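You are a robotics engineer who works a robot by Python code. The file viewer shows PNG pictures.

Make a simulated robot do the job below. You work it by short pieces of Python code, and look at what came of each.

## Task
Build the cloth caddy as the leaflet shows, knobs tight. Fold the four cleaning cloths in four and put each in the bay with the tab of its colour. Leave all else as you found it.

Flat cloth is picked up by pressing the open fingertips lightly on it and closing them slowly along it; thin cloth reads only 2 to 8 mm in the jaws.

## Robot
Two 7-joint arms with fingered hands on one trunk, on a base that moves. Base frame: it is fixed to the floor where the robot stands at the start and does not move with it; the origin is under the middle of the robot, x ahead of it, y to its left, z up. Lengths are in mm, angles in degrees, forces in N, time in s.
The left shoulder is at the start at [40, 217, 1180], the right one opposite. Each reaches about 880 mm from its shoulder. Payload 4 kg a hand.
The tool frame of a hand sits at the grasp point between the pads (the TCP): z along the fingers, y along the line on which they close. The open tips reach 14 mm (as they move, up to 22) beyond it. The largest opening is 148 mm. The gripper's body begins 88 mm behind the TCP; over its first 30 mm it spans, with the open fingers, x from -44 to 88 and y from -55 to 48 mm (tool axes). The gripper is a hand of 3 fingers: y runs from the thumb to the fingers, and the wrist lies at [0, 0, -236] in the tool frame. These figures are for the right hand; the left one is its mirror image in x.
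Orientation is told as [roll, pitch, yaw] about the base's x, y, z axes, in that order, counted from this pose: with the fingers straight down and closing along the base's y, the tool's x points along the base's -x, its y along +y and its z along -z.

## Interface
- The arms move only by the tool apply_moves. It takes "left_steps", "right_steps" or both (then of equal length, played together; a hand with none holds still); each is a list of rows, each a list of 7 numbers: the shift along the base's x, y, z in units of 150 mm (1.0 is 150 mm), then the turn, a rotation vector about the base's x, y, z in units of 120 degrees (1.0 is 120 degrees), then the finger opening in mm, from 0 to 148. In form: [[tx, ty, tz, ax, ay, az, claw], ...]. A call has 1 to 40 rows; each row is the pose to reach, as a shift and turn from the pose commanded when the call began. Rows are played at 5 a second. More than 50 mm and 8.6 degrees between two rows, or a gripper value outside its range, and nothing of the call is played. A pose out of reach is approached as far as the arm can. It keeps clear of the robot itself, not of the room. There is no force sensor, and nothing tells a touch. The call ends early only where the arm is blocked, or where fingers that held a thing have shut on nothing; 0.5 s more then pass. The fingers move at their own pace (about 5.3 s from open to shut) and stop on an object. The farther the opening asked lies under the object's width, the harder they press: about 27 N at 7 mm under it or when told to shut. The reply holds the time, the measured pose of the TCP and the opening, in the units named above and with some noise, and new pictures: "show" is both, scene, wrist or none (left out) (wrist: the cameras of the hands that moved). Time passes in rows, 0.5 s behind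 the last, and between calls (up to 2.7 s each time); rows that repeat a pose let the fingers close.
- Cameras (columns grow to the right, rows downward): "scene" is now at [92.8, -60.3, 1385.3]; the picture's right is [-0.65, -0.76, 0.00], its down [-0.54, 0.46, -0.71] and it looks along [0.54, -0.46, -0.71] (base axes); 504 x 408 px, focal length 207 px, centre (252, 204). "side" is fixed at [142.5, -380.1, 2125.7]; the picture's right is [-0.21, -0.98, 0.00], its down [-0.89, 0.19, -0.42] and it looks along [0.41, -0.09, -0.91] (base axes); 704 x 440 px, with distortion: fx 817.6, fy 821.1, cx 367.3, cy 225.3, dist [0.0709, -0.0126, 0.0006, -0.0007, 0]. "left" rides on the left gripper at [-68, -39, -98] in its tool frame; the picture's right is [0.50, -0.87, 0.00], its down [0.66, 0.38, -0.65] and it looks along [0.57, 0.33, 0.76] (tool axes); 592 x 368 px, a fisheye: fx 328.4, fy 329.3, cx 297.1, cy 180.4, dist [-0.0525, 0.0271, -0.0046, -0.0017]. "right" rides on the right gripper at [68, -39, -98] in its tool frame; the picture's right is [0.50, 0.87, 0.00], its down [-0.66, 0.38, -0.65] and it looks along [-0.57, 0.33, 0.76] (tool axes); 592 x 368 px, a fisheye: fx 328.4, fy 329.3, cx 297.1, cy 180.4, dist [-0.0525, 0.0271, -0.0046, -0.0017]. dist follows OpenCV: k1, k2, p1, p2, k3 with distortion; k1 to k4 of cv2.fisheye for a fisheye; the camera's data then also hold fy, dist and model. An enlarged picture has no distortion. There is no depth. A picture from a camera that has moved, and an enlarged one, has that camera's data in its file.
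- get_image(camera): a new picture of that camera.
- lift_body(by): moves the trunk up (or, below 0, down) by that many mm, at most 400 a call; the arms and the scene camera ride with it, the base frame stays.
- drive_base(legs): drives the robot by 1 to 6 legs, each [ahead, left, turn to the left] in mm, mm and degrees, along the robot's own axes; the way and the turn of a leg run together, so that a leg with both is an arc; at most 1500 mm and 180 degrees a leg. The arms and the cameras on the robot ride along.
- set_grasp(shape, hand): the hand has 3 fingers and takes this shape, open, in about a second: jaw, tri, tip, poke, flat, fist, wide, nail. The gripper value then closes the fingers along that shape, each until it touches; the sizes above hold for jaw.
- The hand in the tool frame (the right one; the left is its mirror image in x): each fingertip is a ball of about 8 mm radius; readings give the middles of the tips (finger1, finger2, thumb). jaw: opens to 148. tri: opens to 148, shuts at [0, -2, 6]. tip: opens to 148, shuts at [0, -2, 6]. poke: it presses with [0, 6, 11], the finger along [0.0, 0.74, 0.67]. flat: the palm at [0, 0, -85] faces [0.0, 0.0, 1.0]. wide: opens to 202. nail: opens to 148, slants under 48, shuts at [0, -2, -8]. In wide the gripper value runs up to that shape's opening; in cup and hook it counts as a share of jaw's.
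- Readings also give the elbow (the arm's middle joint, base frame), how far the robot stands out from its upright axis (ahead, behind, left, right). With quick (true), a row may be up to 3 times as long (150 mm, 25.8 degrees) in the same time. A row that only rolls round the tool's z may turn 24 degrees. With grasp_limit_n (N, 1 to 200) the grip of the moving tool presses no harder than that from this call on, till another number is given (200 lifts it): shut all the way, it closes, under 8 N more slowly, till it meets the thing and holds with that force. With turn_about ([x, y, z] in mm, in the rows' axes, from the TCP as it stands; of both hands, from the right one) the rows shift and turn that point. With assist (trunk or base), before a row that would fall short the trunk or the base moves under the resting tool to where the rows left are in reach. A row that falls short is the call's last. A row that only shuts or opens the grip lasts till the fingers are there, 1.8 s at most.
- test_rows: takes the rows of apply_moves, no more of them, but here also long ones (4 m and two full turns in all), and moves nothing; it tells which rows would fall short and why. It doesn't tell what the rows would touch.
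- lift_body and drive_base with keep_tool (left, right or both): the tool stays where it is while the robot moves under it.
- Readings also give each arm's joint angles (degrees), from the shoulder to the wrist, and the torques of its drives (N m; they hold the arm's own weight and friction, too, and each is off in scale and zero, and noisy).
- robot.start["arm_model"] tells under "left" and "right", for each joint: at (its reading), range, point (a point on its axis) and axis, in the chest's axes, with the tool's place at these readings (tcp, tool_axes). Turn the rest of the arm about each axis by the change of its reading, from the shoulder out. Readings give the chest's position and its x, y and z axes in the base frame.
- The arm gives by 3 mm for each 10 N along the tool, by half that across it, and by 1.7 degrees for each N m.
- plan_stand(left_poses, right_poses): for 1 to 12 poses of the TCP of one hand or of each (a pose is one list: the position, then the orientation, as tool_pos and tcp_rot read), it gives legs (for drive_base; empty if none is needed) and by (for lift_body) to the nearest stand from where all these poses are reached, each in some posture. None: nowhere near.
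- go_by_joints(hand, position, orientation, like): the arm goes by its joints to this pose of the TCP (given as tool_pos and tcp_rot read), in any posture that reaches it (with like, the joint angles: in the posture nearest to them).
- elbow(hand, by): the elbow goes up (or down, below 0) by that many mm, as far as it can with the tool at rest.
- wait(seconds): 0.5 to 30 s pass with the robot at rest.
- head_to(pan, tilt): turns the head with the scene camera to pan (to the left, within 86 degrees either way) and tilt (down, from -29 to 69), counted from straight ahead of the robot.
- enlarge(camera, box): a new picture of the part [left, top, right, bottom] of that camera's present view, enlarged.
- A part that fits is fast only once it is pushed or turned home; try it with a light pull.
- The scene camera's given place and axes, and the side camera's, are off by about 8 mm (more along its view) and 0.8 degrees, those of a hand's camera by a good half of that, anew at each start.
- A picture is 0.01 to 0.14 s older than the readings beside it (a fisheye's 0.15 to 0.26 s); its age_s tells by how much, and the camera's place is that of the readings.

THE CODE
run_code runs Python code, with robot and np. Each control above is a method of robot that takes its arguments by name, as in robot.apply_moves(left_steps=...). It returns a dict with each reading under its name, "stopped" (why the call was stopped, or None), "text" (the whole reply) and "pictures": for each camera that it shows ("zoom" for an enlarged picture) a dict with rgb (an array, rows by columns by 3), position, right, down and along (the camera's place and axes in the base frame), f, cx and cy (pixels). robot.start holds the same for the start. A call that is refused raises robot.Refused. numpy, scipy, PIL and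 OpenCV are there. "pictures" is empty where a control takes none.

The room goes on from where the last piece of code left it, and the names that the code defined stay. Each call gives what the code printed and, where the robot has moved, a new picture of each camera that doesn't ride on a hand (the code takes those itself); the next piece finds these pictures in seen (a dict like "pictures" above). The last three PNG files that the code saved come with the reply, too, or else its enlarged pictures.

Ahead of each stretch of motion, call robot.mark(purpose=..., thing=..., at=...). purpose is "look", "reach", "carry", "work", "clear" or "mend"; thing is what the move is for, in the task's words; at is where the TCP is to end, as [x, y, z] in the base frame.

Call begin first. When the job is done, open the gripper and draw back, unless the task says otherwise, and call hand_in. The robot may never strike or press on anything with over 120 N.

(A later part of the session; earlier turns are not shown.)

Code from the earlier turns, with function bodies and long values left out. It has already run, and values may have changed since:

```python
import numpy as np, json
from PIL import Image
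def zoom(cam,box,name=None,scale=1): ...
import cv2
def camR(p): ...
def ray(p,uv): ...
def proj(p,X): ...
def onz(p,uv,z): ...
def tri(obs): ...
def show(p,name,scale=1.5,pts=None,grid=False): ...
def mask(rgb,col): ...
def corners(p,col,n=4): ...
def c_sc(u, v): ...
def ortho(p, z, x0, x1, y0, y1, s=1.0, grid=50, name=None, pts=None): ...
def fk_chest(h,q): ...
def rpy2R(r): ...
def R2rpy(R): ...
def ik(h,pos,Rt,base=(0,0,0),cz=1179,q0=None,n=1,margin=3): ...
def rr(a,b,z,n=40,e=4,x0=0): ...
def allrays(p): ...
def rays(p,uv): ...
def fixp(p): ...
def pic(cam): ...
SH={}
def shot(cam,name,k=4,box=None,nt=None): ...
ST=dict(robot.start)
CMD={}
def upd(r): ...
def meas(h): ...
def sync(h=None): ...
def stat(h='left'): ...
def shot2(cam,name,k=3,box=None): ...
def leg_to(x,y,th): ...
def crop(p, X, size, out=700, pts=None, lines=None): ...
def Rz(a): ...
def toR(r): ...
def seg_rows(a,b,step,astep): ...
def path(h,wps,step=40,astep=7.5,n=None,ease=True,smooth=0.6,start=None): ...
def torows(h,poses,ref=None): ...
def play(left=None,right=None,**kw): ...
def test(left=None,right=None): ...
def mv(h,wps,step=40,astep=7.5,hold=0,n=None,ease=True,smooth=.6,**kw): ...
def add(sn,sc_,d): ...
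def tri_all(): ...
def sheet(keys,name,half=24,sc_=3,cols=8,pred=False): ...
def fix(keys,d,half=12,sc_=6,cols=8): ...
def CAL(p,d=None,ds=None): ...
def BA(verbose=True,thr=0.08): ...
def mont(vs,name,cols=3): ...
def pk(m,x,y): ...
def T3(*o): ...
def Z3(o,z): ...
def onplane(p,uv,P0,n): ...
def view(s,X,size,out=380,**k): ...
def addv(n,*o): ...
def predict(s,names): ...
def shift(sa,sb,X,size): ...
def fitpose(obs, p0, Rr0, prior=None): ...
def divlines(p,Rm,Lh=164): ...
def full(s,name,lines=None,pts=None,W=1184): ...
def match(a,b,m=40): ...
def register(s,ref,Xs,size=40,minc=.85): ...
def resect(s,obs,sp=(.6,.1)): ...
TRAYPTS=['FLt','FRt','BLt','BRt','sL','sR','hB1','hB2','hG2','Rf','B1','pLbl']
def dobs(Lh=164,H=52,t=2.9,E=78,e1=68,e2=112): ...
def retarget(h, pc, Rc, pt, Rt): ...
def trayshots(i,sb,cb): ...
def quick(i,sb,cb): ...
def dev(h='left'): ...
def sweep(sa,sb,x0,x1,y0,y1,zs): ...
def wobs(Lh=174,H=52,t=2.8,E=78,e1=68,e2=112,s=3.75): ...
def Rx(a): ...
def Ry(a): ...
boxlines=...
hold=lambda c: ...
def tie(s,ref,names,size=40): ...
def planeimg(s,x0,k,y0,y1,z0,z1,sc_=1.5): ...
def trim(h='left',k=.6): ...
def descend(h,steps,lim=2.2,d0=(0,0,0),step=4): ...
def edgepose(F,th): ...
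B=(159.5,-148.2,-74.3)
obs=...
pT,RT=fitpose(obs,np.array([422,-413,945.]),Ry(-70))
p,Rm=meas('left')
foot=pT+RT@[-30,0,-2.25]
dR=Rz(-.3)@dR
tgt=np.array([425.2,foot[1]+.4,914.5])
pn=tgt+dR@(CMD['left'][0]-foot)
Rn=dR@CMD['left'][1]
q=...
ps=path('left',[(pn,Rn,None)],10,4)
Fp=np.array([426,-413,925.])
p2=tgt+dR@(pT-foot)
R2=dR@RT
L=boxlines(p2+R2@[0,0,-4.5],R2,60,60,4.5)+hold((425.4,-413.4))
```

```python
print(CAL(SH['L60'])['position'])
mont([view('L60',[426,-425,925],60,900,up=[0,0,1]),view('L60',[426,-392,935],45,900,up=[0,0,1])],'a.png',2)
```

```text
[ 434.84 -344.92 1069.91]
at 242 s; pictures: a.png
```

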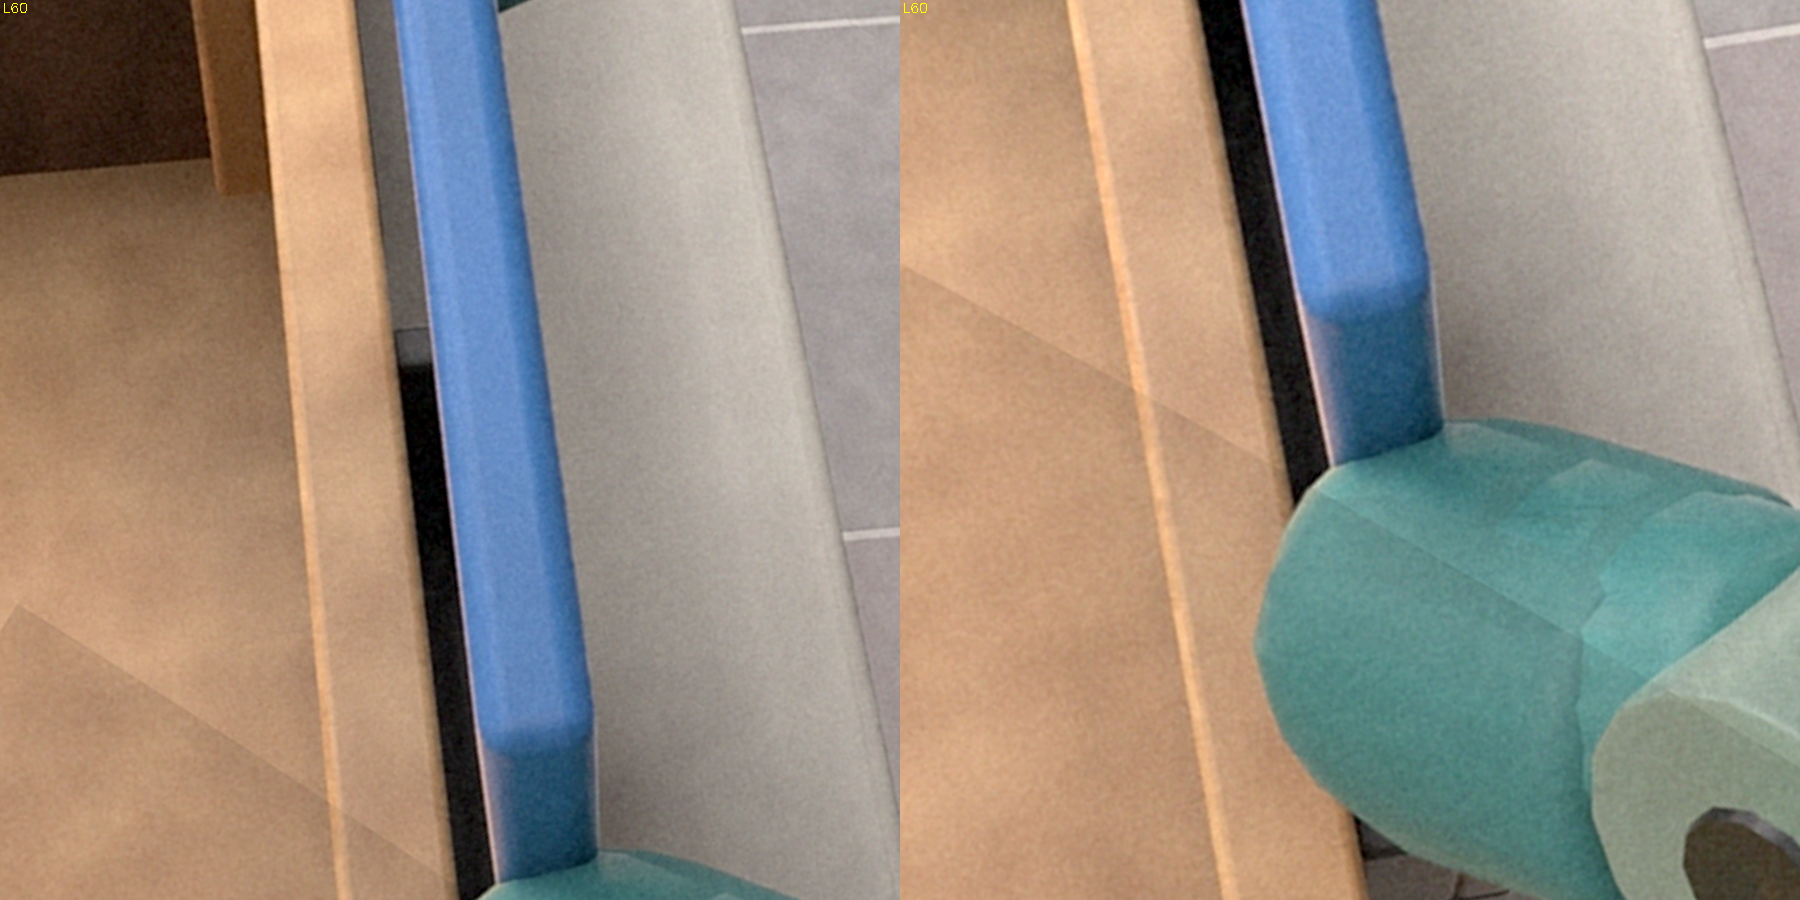

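```python
for o in [('a',432,366),('a',455,560),('a',492,880),('a',1333,463)]: print('foot back',Z3(o,914.5))
for o in [('a',398,366),('a',420,560),('a',455,880),('a',1293,505)]: print('rim',Z3(o,911))
for o in [('a',1302,300),('a',1429,275),('a',395,0),('a',498,0)]: print('top',Z3(o,973.5))
Image.new('RGB',(8,8)).save('t.png')
```

```text
foot back [ 425.86 -437.86  914.5 ]
foot back [ 425.95 -421.99  914.5 ]
foot back [ 426.13 -398.57  914.5 ]
foot back [ 425.74 -398.52  914.5 ]
rim [ 428.18 -440.23  911.  ]
rim [ 428.23 -424.    911.  ]
rim [ 428.38 -400.05  911.  ]
rim [ 428.31 -397.6   911.  ]
top [ 429.16 -384.56  973.5 ]
top [ 424.42 -384.68  973.5 ]
top [ 428.85 -423.7   973.5 ]
top [ 423.8  -423.14  973.5 ]
at 242 s; pictures: t.png
```

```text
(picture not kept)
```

```python
robot.mark(purpose='carry',thing='blue tab',at=[439,-413,941])
f0=np.array([423.7,-413.3,914.5]); dR=Ry(-2); f1=f0+[1.2,0,-2.5]
pn=f1+dR@(CMD['left'][0]-f0); Rn=dR@CMD['left'][1]
r=mv('left',[(pn,Rn,None,2),(pn+[0,0,-10],None,None,3)],smooth=0); dev('left')
shot2('left','L61',3); shot2('scene','sc61',5,[240,190,420,330])
mont([view('L61',[426,-413,915],90,700,up=[0,0,1]),view('sc61',[426,-413,915],110,700,up=[0,0,1])],'a.png',2)
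```

```text
left t 244.1 pos [438.4, -413.7, 957.4] rot [-26.8, -0.3, 89.9] w 65.5 q [99.4, 27.6, -101.3, 140.4, -136.7, 134.1, 136.6] stopped None
dev [-0.9 -0.4  1.3] [0.3 0.1 0.2] tq [13.41, 0.5, 4.58, 0.19, 0.07, 0.06, -0.04]
at 244 s; pictures: scene, side, a.png
```

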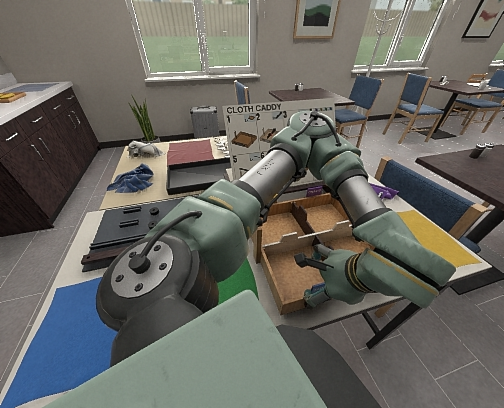

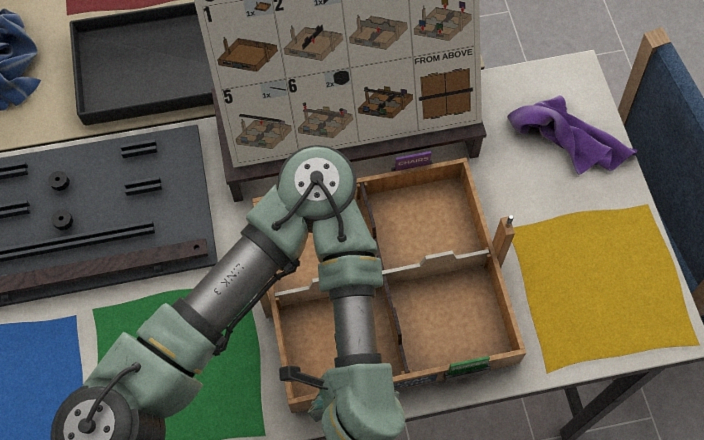

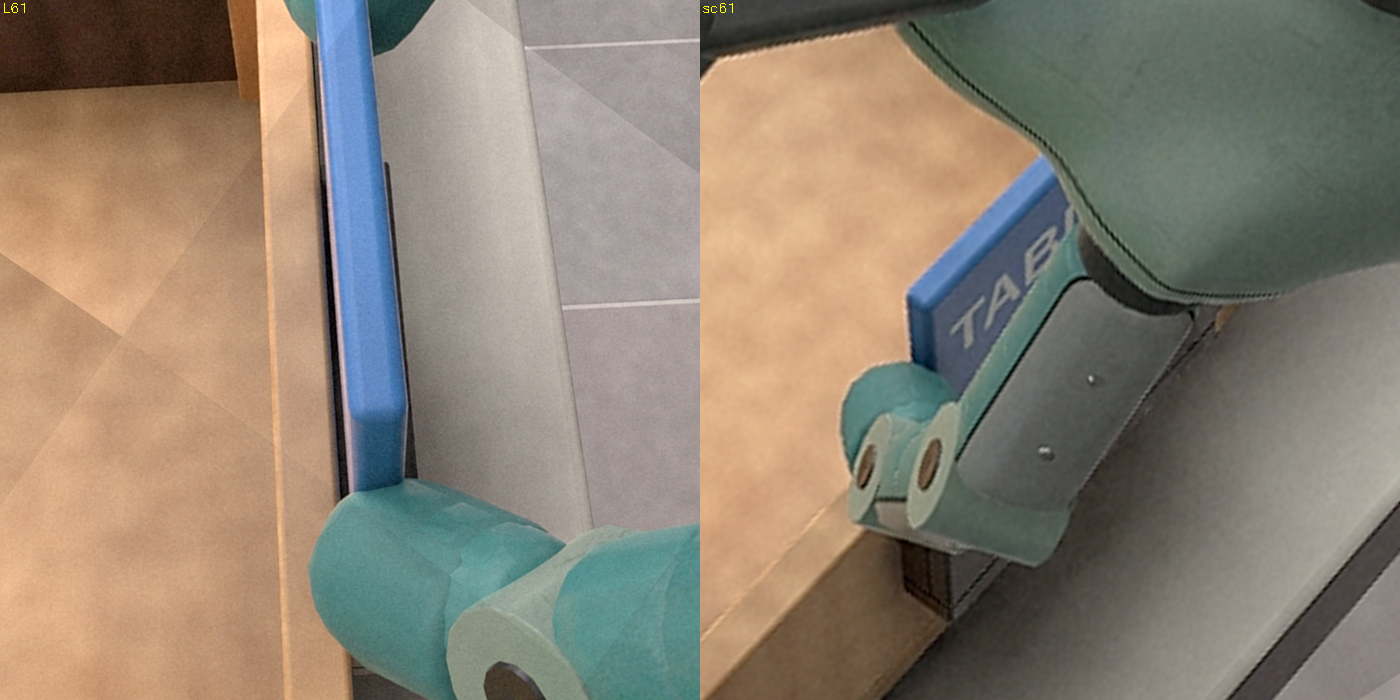

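```python
ims=[]
for n in ['L59','L60','L61']:
    s=SH[n]; im=s['rgb']; k=im.shape[1]/1184
    c=im[int(160*k):int(560*k),int(280*k):int(720*k)]
    ims.append(cv2.resize(c,(605,550),interpolation=cv2.INTER_CUBIC))
Image.fromarray(np.clip(np.hstack(ims)*1.4,0,255).astype(np.uint8)).save('c.png')
mont([view('L61',[426,-425,915],50,900,up=[0,0,1]),view('L61',[426,-392,925],45,900,up=[0,0,1])],'a.png',2)
```

```text
at 244 s; pictures: c.png, a.png
```

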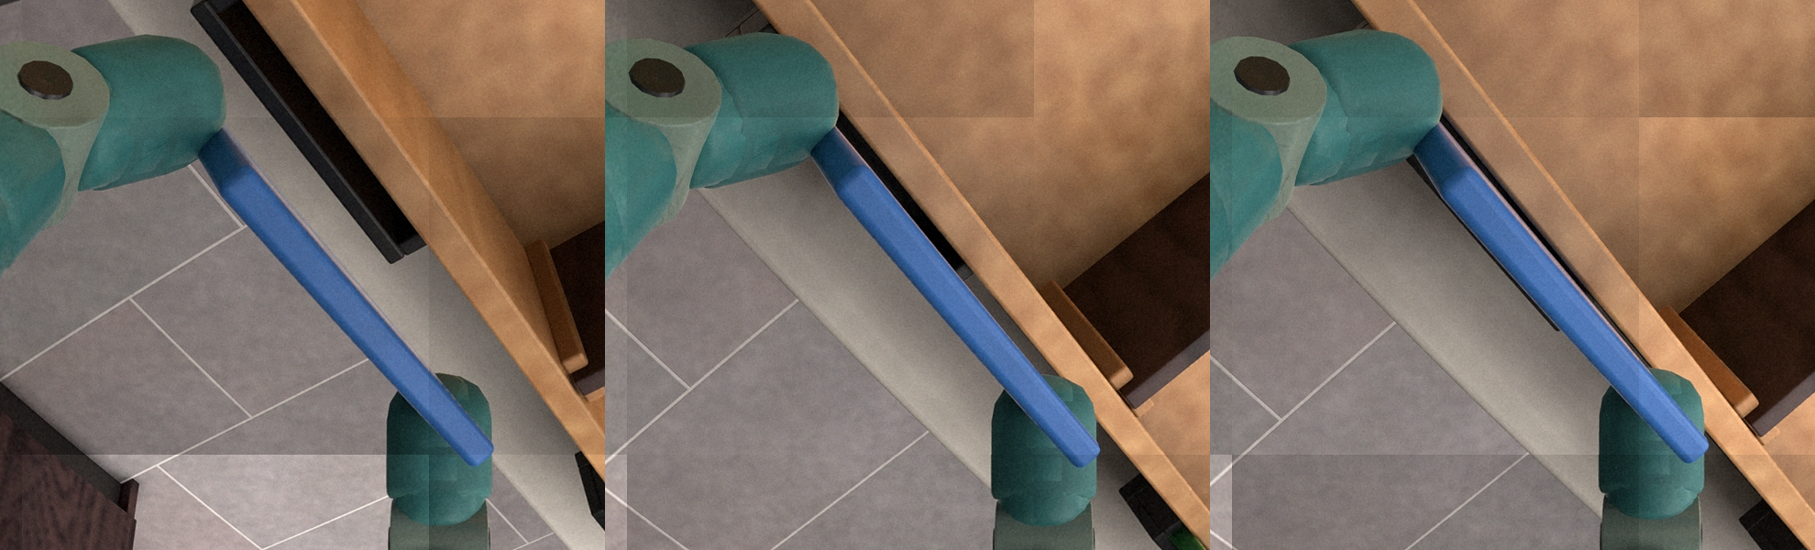

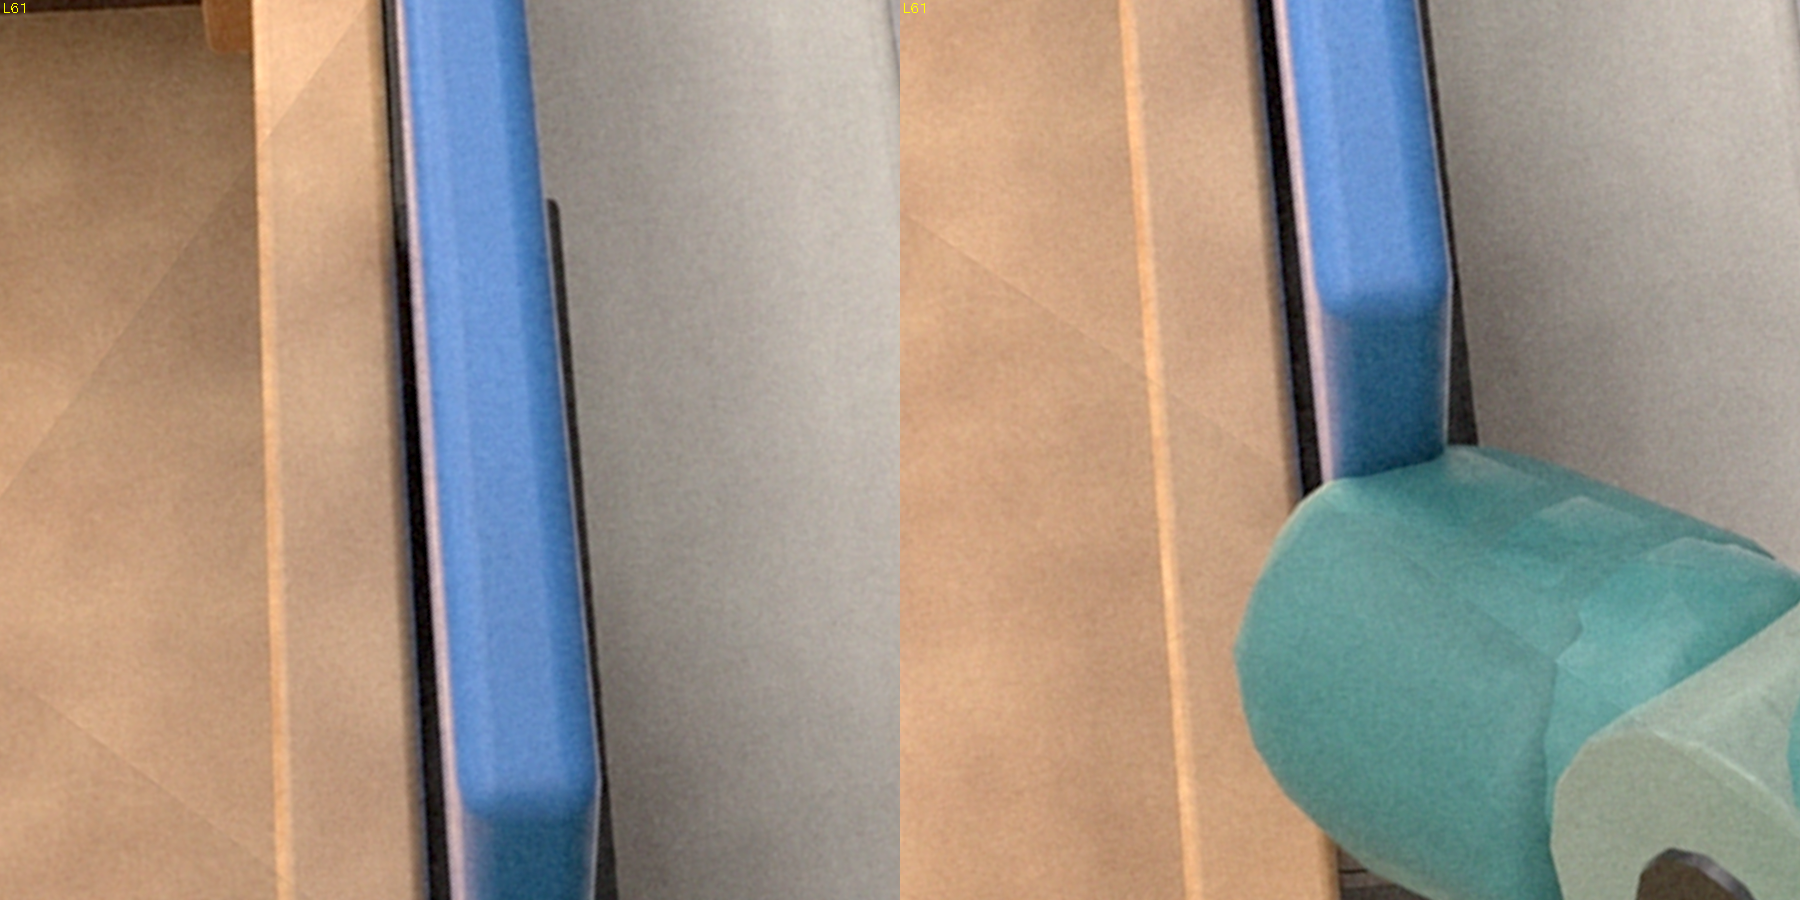

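```python
register('sc61','scene3',TRAYPTS)
mont([view('L61',[426,-384,962],22,450,up=[0,0,1]),view('L61',[426,-443,962],22,450,up=[0,0,1]),view('sc61',[426,-384,962],30,450,up=[0,0,1]),view('sc61',[426,-382,905],30,450,up=[0,0,1]),
      view('L60',[426,-384,973],22,450,up=[0,0,1]),view('L60',[426,-443,973],22,450,up=[0,0,1]),view('sc60',[426,-384,973],30,450,up=[0,0,1]),view('sc60',[426,-382,905],30,450,up=[0,0,1])],'a.png',4)
```

```text
sc61 reg 3 [0.03, 0.16, 0.12, -0.08, 0.03, 0.02] res [0.1 0.2 0.2]
at 244 s; pictures: a.png
```

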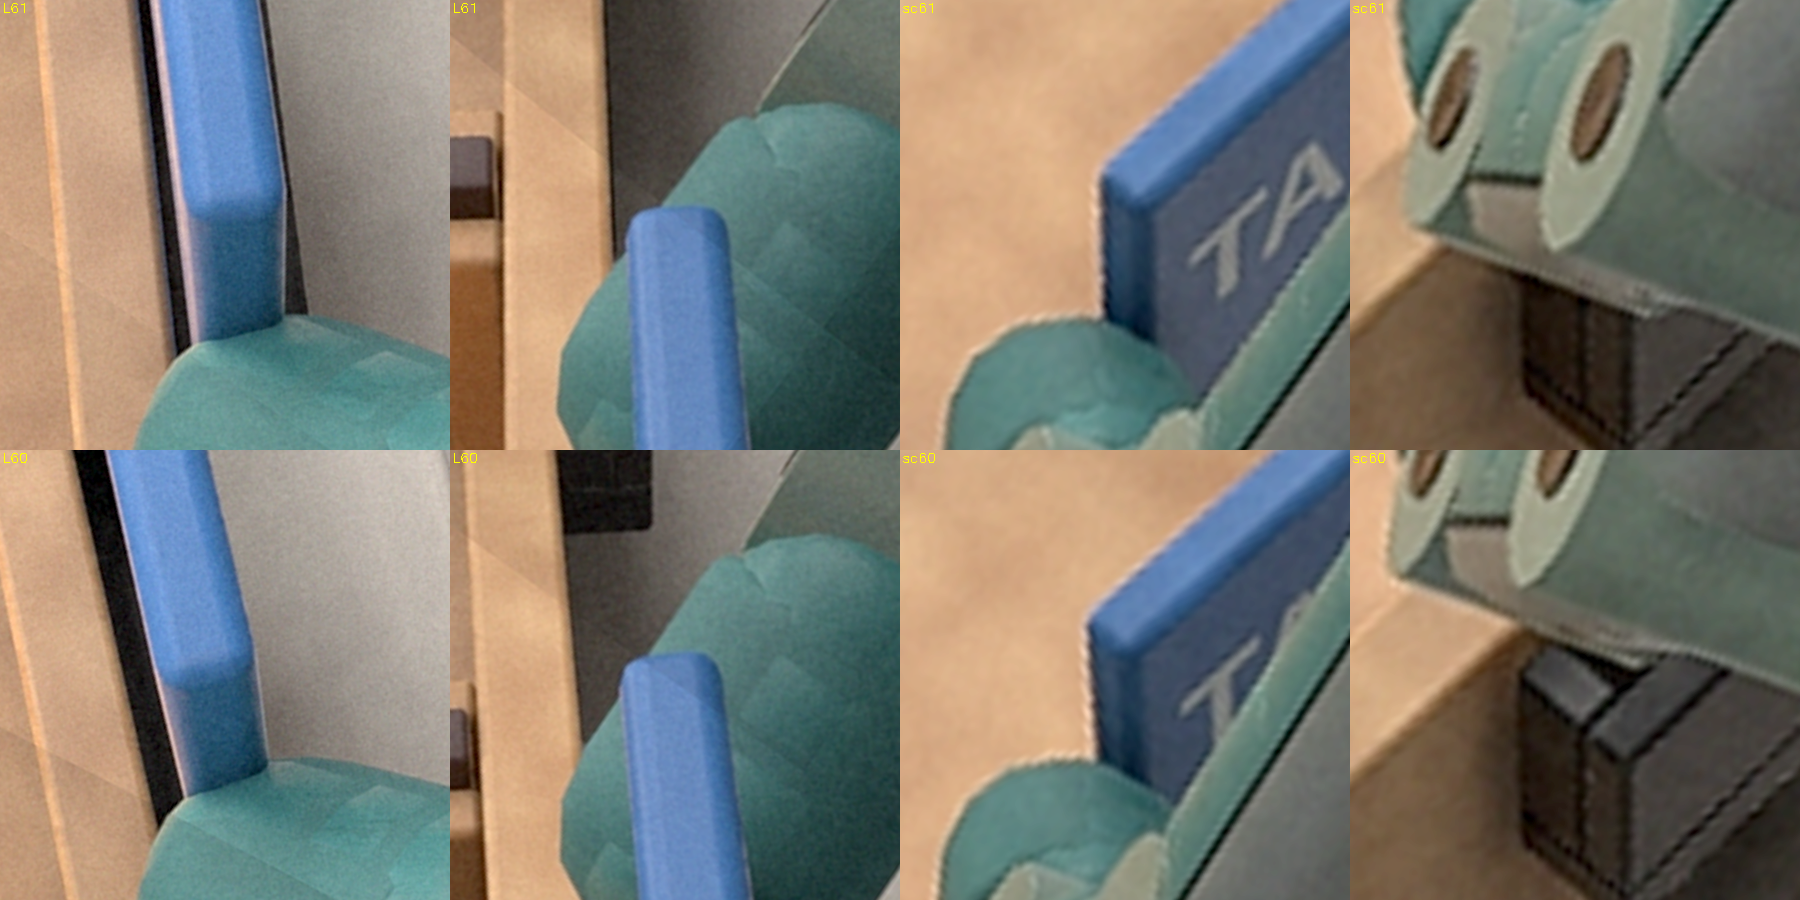

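```python
ok=descend('left',[4,13.5],lim=2.4,d0=(0.3,0.2,0),step=3)
shot2('left','L62',3); shot2('scene','sc62',5,[240,190,420,330])
mont([view('L62',[426,-413,915],90,700,up=[0,0,1]),view('sc62',[426,-413,915],110,700,up=[0,0,1])],'a.png',2)
```

```text
left t 245.4 pos [438.5, -413.7, 953.9] rot [-26.7, -0.3, 89.9] w 66.2 q [99.0, 27.7, -101.7, 140.4, -137.2, 133.9, 136.9] stopped None
dev [-1.1 -0.6  1.8] [0.3 0.2 0.2] tq [12.0, 0.18, 3.38, 0.57, 0.22, 0.21, -0.02]
left t 247.3 pos [437.9, -414.3, 945.5] rot [-26.6, -0.2, 89.9] w 66.2 q [97.9, 27.5, -102.5, 140.3, -138.5, 133.4, 137.6] stopped None
dev [-1.7 -1.2  2.9] [0.2 0.3 0.2] tq [11.32, -0.52, 2.96, 0.56, 0.48, 0.22, 0.09]
at 247 s; pictures: scene, side, a.png
```

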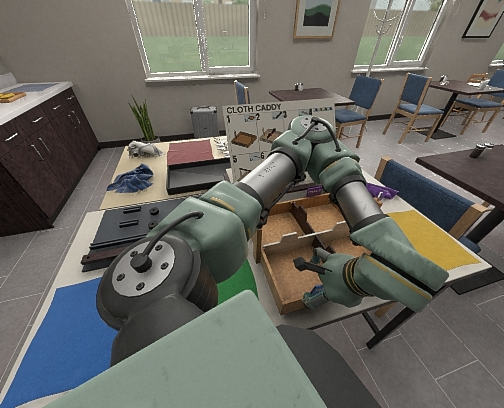

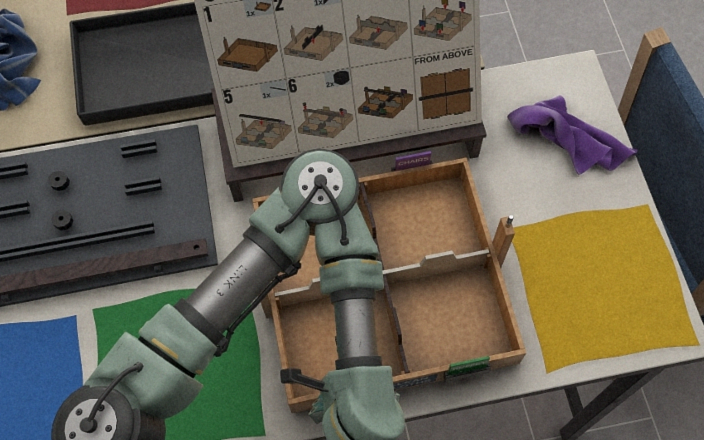

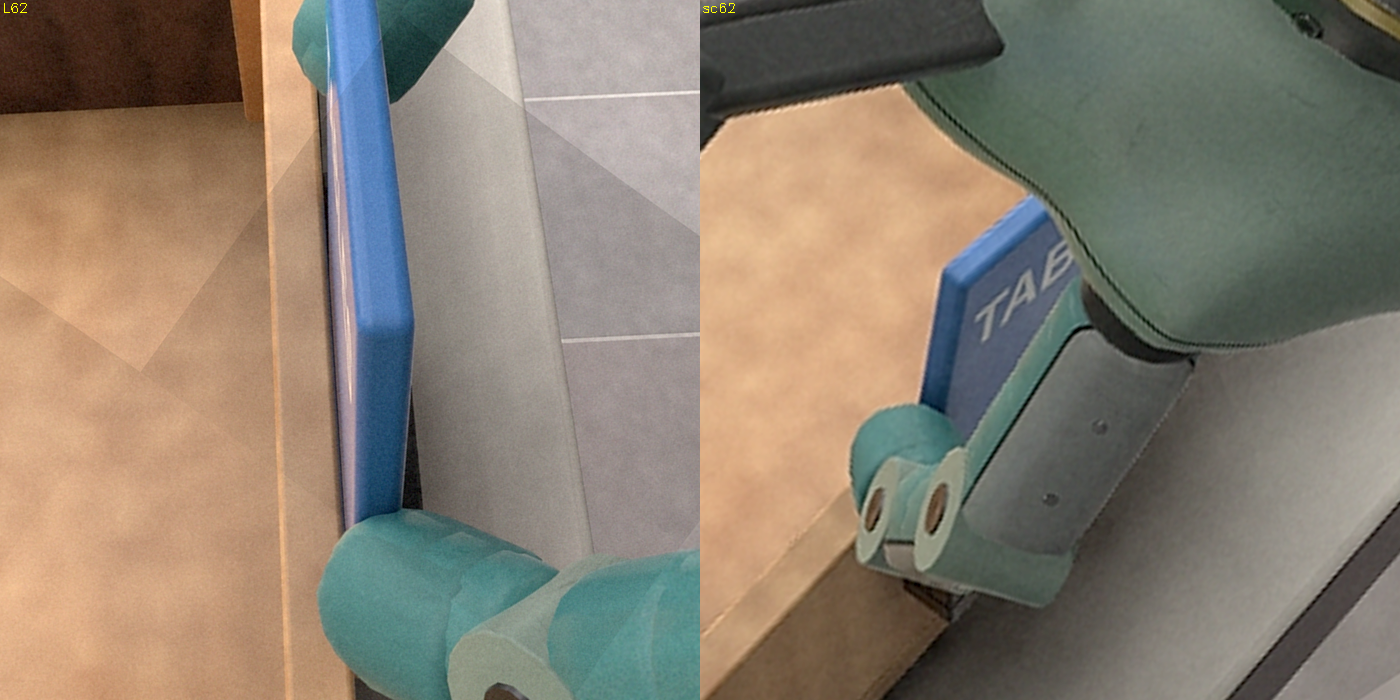

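```python
register('sc62','scene3',TRAYPTS)
mont([view('L62',[425,-390,962],40,600,up=[0,0,1]),view('L62',[426,-448,950],40,600,up=[0,0,1]),view('sc62',[426,-390,955],50,600,up=[0,0,1])],'a.png',3)
full('L62','b.png')
```

```text
sc62 reg 3 [0.03, 0.16, 0.06, -0.08, 0.02, 0.01] res [0.2 0.2 0.2]
at 247 s; pictures: a.png, b.png
```

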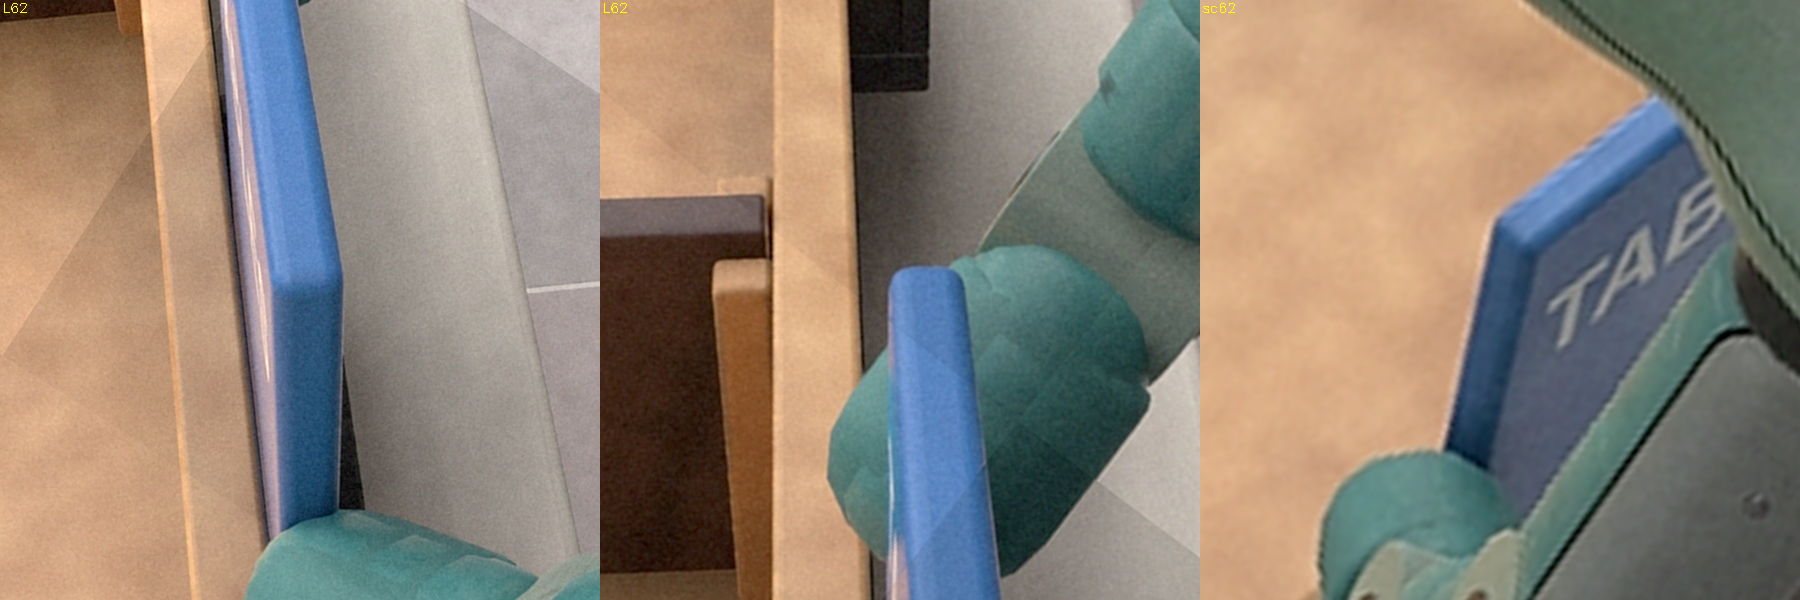

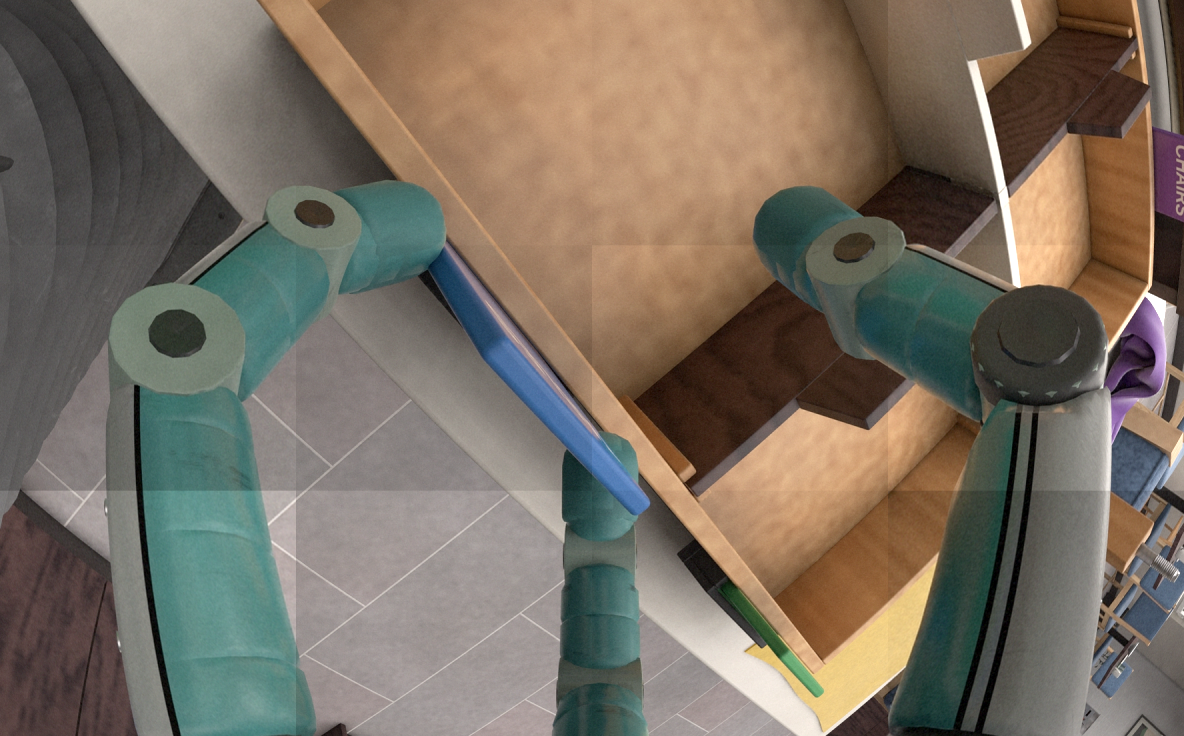

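```python
TL,e=T3(('a',307,287),('a',1517,241)); print(TL,e)
o,d=ray(*pk('a',928,270))
from scipy.optimize import brentq
t=brentq(lambda t: np.linalg.norm(o+t*d-TL)-59.3,130,200); TRr=o+t*d; print(TRr,np.degrees(np.arctan2(TL[2]-TRr[2],TL[1]-TRr[1])))
E=onplane(*pk('a',1471,452),np.array([425.8,0,0]),np.array([1.,0,0])); print('edge',E,np.degrees(np.arctan2(E[1]-TL[1],TL[2]-E[2])))
# earlier pose for reference
mont([view('L61',[426,-384,962],22,450,up=[0,0,1]),view('L61',[426,-443,962],22,450,up=[0,0,1]),view('sc61',[426,-384,962],30,450,up=[0,0,1]),view('sc61',[426,-382,905],30,450,up=[0,0,1]),
      view('L60',[426,-384,973],22,450,up=[0,0,1]),view('L60',[426,-443,973],22,450,up=[0,0,1]),view('sc60',[426,-384,973],30,450,up=[0,0,1]),view('sc60',[426,-382,905],30,450,up=[0,0,1])],'c.png',4)
for nm,a,b,c in (('61',(233,210),(1127,197),(677,209)),('60',(206,677),(1117,643),(670,656))):
    T_,e=T3(('c',)+a,('c',)+b); o,d=ray(*pk('c',*c)); t=brentq(lambda t: np.linalg.norm(o+t*d-T_)-59.3,120,200); print(nm,T_,e,o+t*d)
print('pocket left end inner',Z3(('c',1543,647),906),Z3(('c',1612,693),906),'outer',Z3(('c',1521,668),906),Z3(('c',1587,723),906))
Image.new('RGB',(8,8)).save('c.png')
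```

```text
[ 424.61 -390.17  964.54] [0.6, 0.6]
[ 424.11 -448.21  952.41] 11.80357363995515
edge [ 425.8  -386.15  934.88] 7.721627478446466
61 [ 425.65 -383.51  965.95] [0.4, 0.4] [ 425.89 -442.75  963.31]
60 [ 427.02 -383.76  975.32] [0.6, 0.6] [ 426.22 -443.04  974.24]
pocket left end inner [ 428.59 -381.68  906.  ] [ 422.86 -382.31  906.  ] outer [ 428.55 -379.52  906.  ] [ 422.51 -379.52  906.  ]
at 247 s; pictures: c.png
```

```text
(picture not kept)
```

```python
robot.mark(purpose='mend',thing='blue tab',at=[439,-418,940])
print(CMD['left'][0])
r=mv('left',[([438.8,-413.8,947.2],None,None,3),([438.8,-417.9,947.2],None,None,2),([438.8,-417.9,941.5],None,None,2)],smooth=0); dev('left')
shot2('left','L63',3); shot2('scene','sc63',5,[240,190,420,330]); register('sc63','scene3',TRAYPTS)
mont([view('L63',[425,-390,962],40,600,up=[0,0,1]),view('L63',[426,-448,950],40,600,up=[0,0,1]),view('sc63',[426,-390,955],50,600,up=[0,0,1])],'a.png',3)
```

```text
[ 439.6  -413.08  942.58]
left t 249.4 pos [437.2, -418.2, 944.4] rot [-26.7, -0.5, 89.8] w 66.5 q [98.0, 27.2, -102.9, 139.1, -138.5, 133.1, 136.7] stopped None
dev [-1.6 -0.3  2.9] [0.5 0.2 0.1] tq [12.24, 1.03, 3.54, 0.23, -0.43, -0.29, 0.06]
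sc63 reg 3 [0.05, 0.16, 0.12, -0.08, 0.02, 0.02] res [0.1 0.2 0.2]
at 249 s; pictures: scene, side, a.png
```

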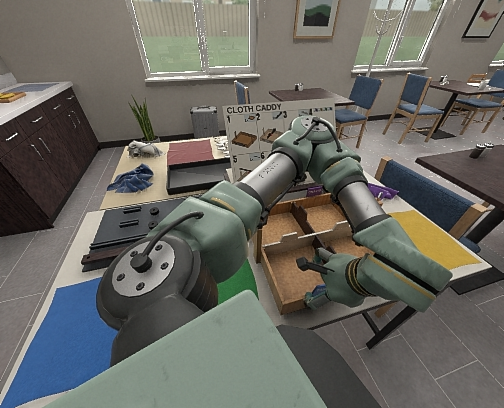

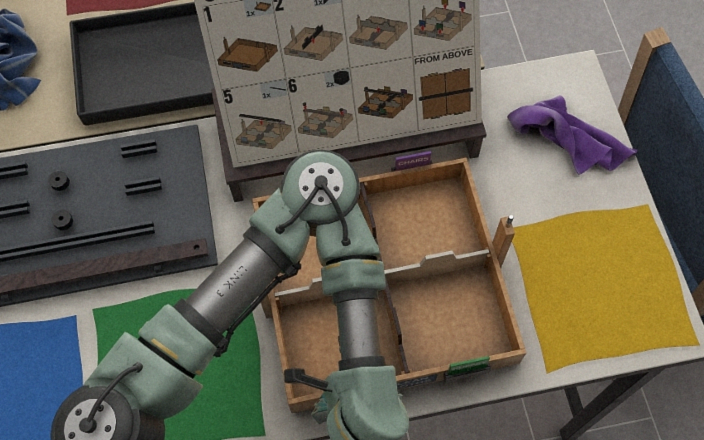

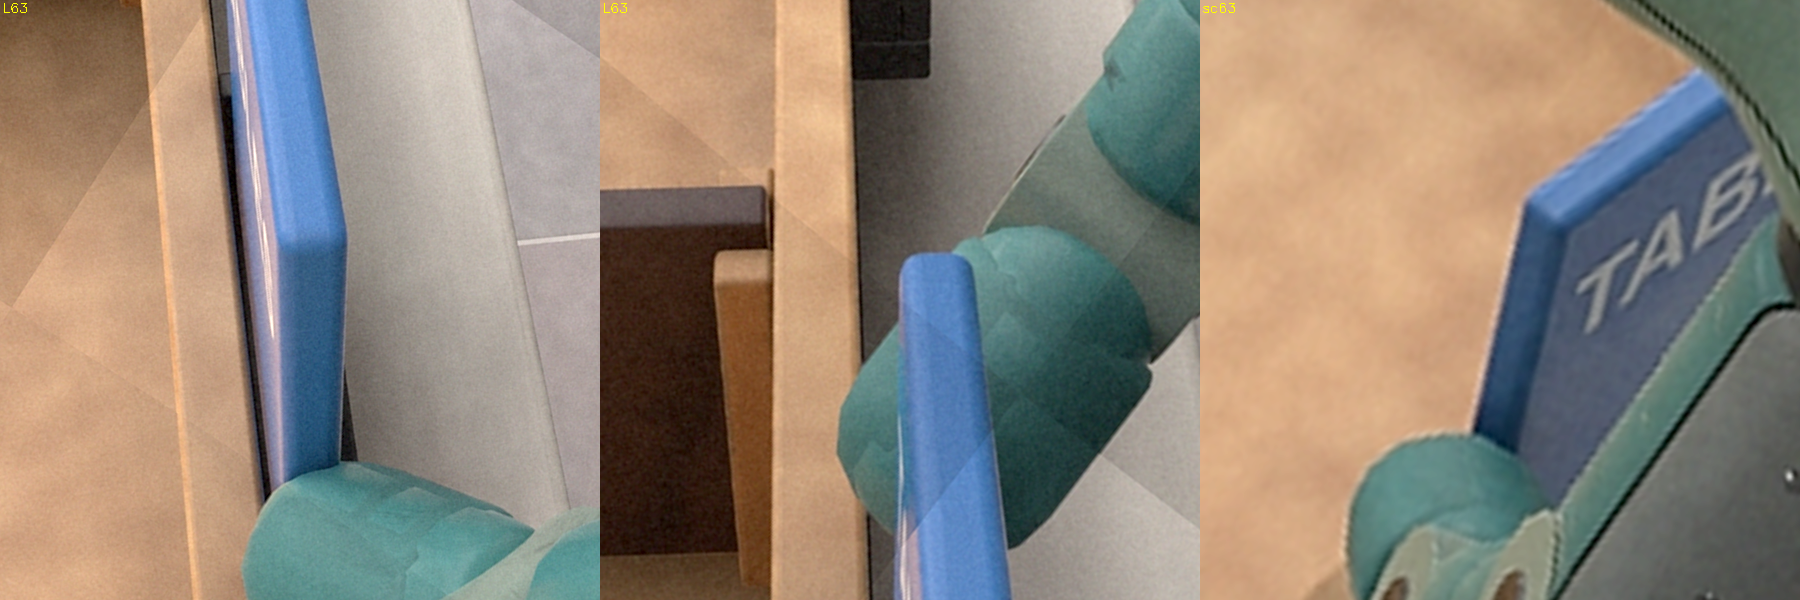

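```python
TL,e=T3(('a',313,243),('a',1548,218)); print(TL,e)
o,d=ray(*pk('a',936,255))
t=brentq(lambda t: np.linalg.norm(o+t*d-TL)-59.3,130,200); TRr=o+t*d; print(TRr,np.degrees(np.arctan2(TL[2]-TRr[2],TL[1]-TRr[1])))
E,e=T3(('a',310,470),('a',1500,442)); print('edge',E,e,np.degrees(np.arctan2(E[1]-TL[1],TL[2]-E[2])))
shot2('side','sd63',5,[280,330,420,440])
L=hold((425.4,-413.4))
mont([view('sc63',[426,-385,910],60,600,up=[0,0,1]),view('L63',[426,-425,910],60,600,up=[0,0,1]),view('sd63',[426,-395,910],90,600,up=[1,0,0]),
view('sc63',[426,-385,910],60,600,up=[0,0,1],lines=L),view('L63',[426,-425,910],60,600,up=[0,0,1],lines=L),view('sd63',[426,-395,910],90,600,up=[1,0,0],lines=L)],'b.png',3)
```

```text
[ 423.86 -393.06  965.39] [0.6, 0.6]
[ 423.45 -450.69  951.45] 13.594928247221421
edge [ 424.35 -387.44  935.79] [0.7, 0.7] 10.744265656354525
at 249 s; pictures: b.png
```

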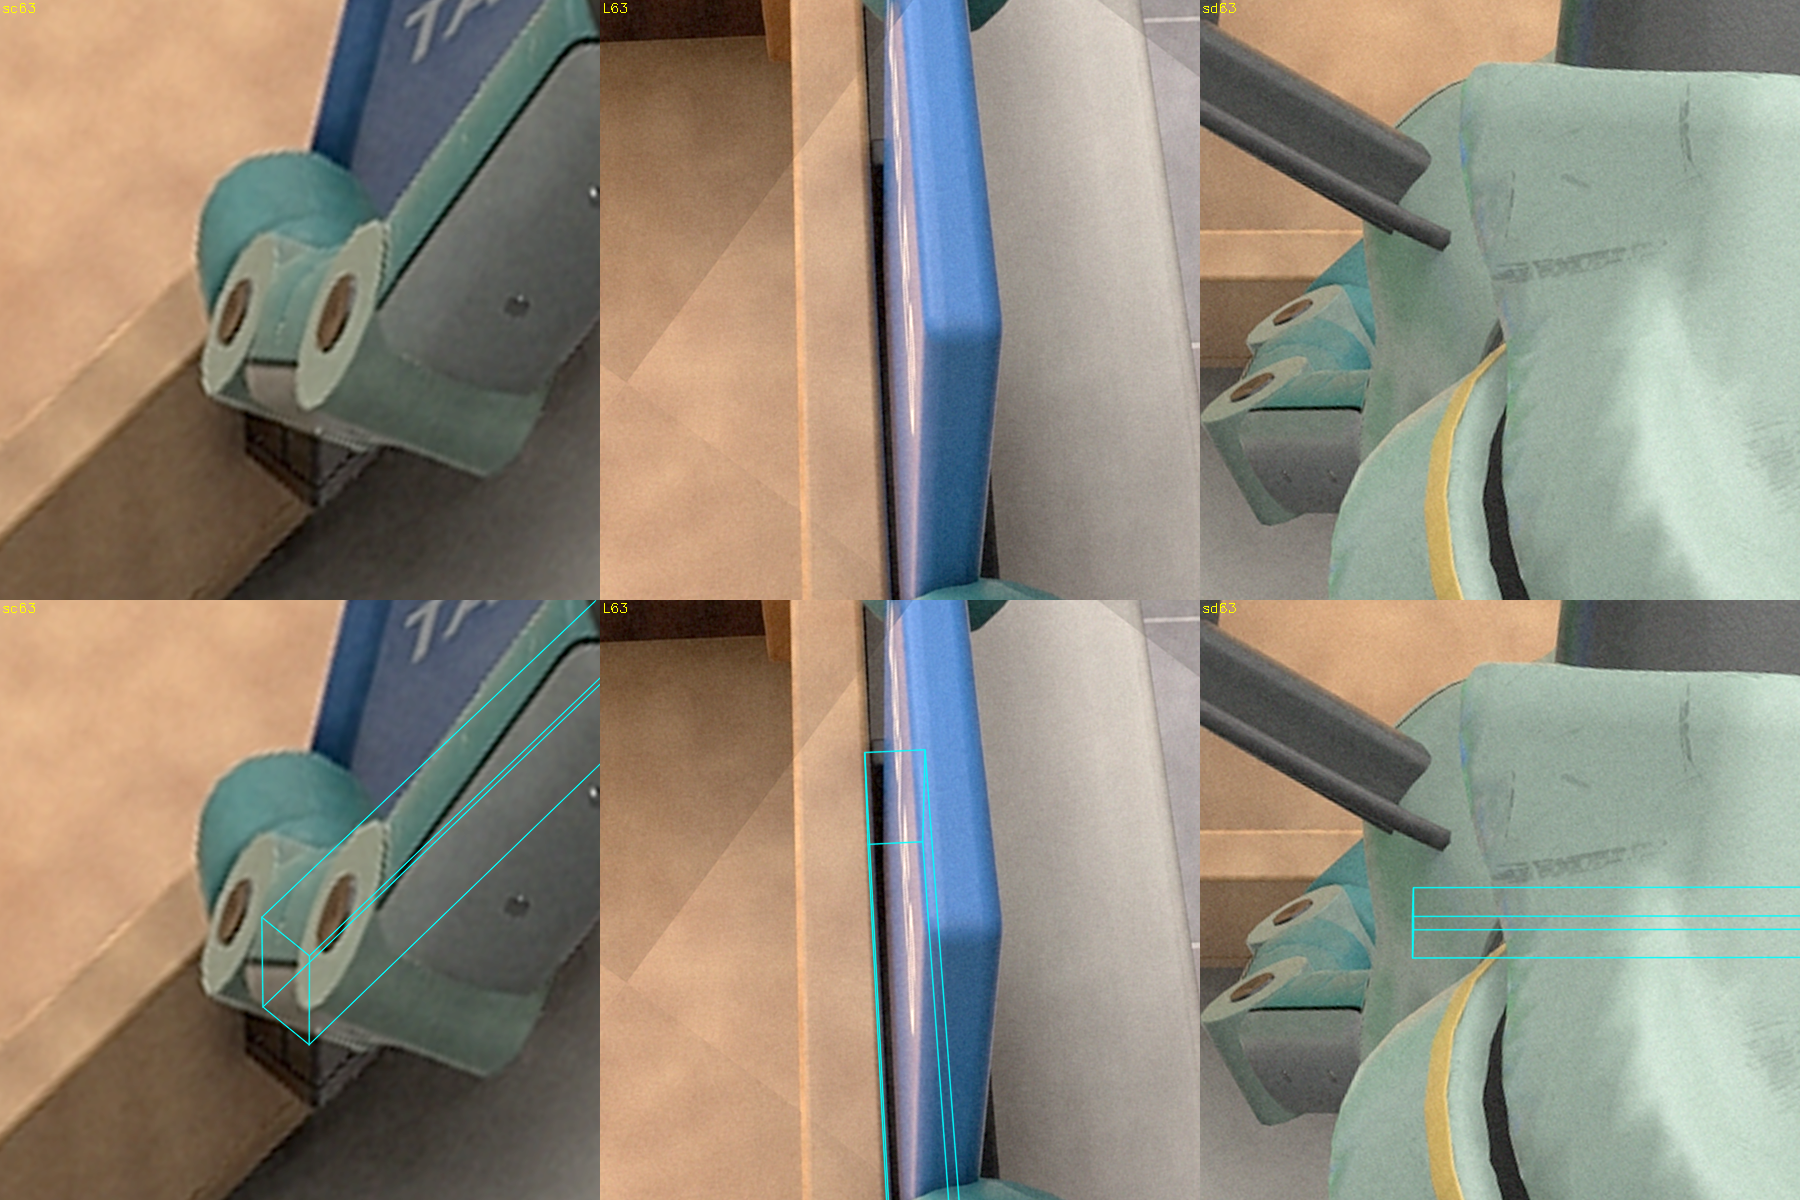

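```python
r=mv('left',[([438.6,-418.2,951],None,None,3),([438.6,-420.2,951],None,None,2)],smooth=0); dev('left')
shot2('left','L64',3); shot2('scene','sc64',5,[240,190,420,330]); register('sc64','scene3',TRAYPTS)
mont([view('L64',[425,-392,967],40,600,up=[0,0,1]),view('L64',[426,-450,955],40,600,up=[0,0,1]),view('sc64',[426,-392,958],50,600,up=[0,0,1]),view('sc64',[426,-385,910],60,600,up=[0,0,1]),view('L64',[426,-435,910],40,600,up=[0,0,1]),view('L64',[426,-388,940],40,600,up=[0,0,1])],'a.png',3)
```

```text
left t 251.5 pos [438.3, -420.2, 951.2] rot [-27.1, -0.1, 89.8] w 66.5 q [99.0, 27.2, -102.5, 139.1, -137.9, 133.5, 136.2] stopped None
dev [-0.3  0.   0.2] [ 0.1 -0.2  0.1] tq [14.0, 0.79, 4.93, -0.57, -0.26, 0.21, 0.12]
sc64 reg 3 [0.04, 0.16, 0.09, -0.06, 0.02, 0.03] res [0.1 0.2 0.2]
at 252 s; pictures: scene, side, a.png
```

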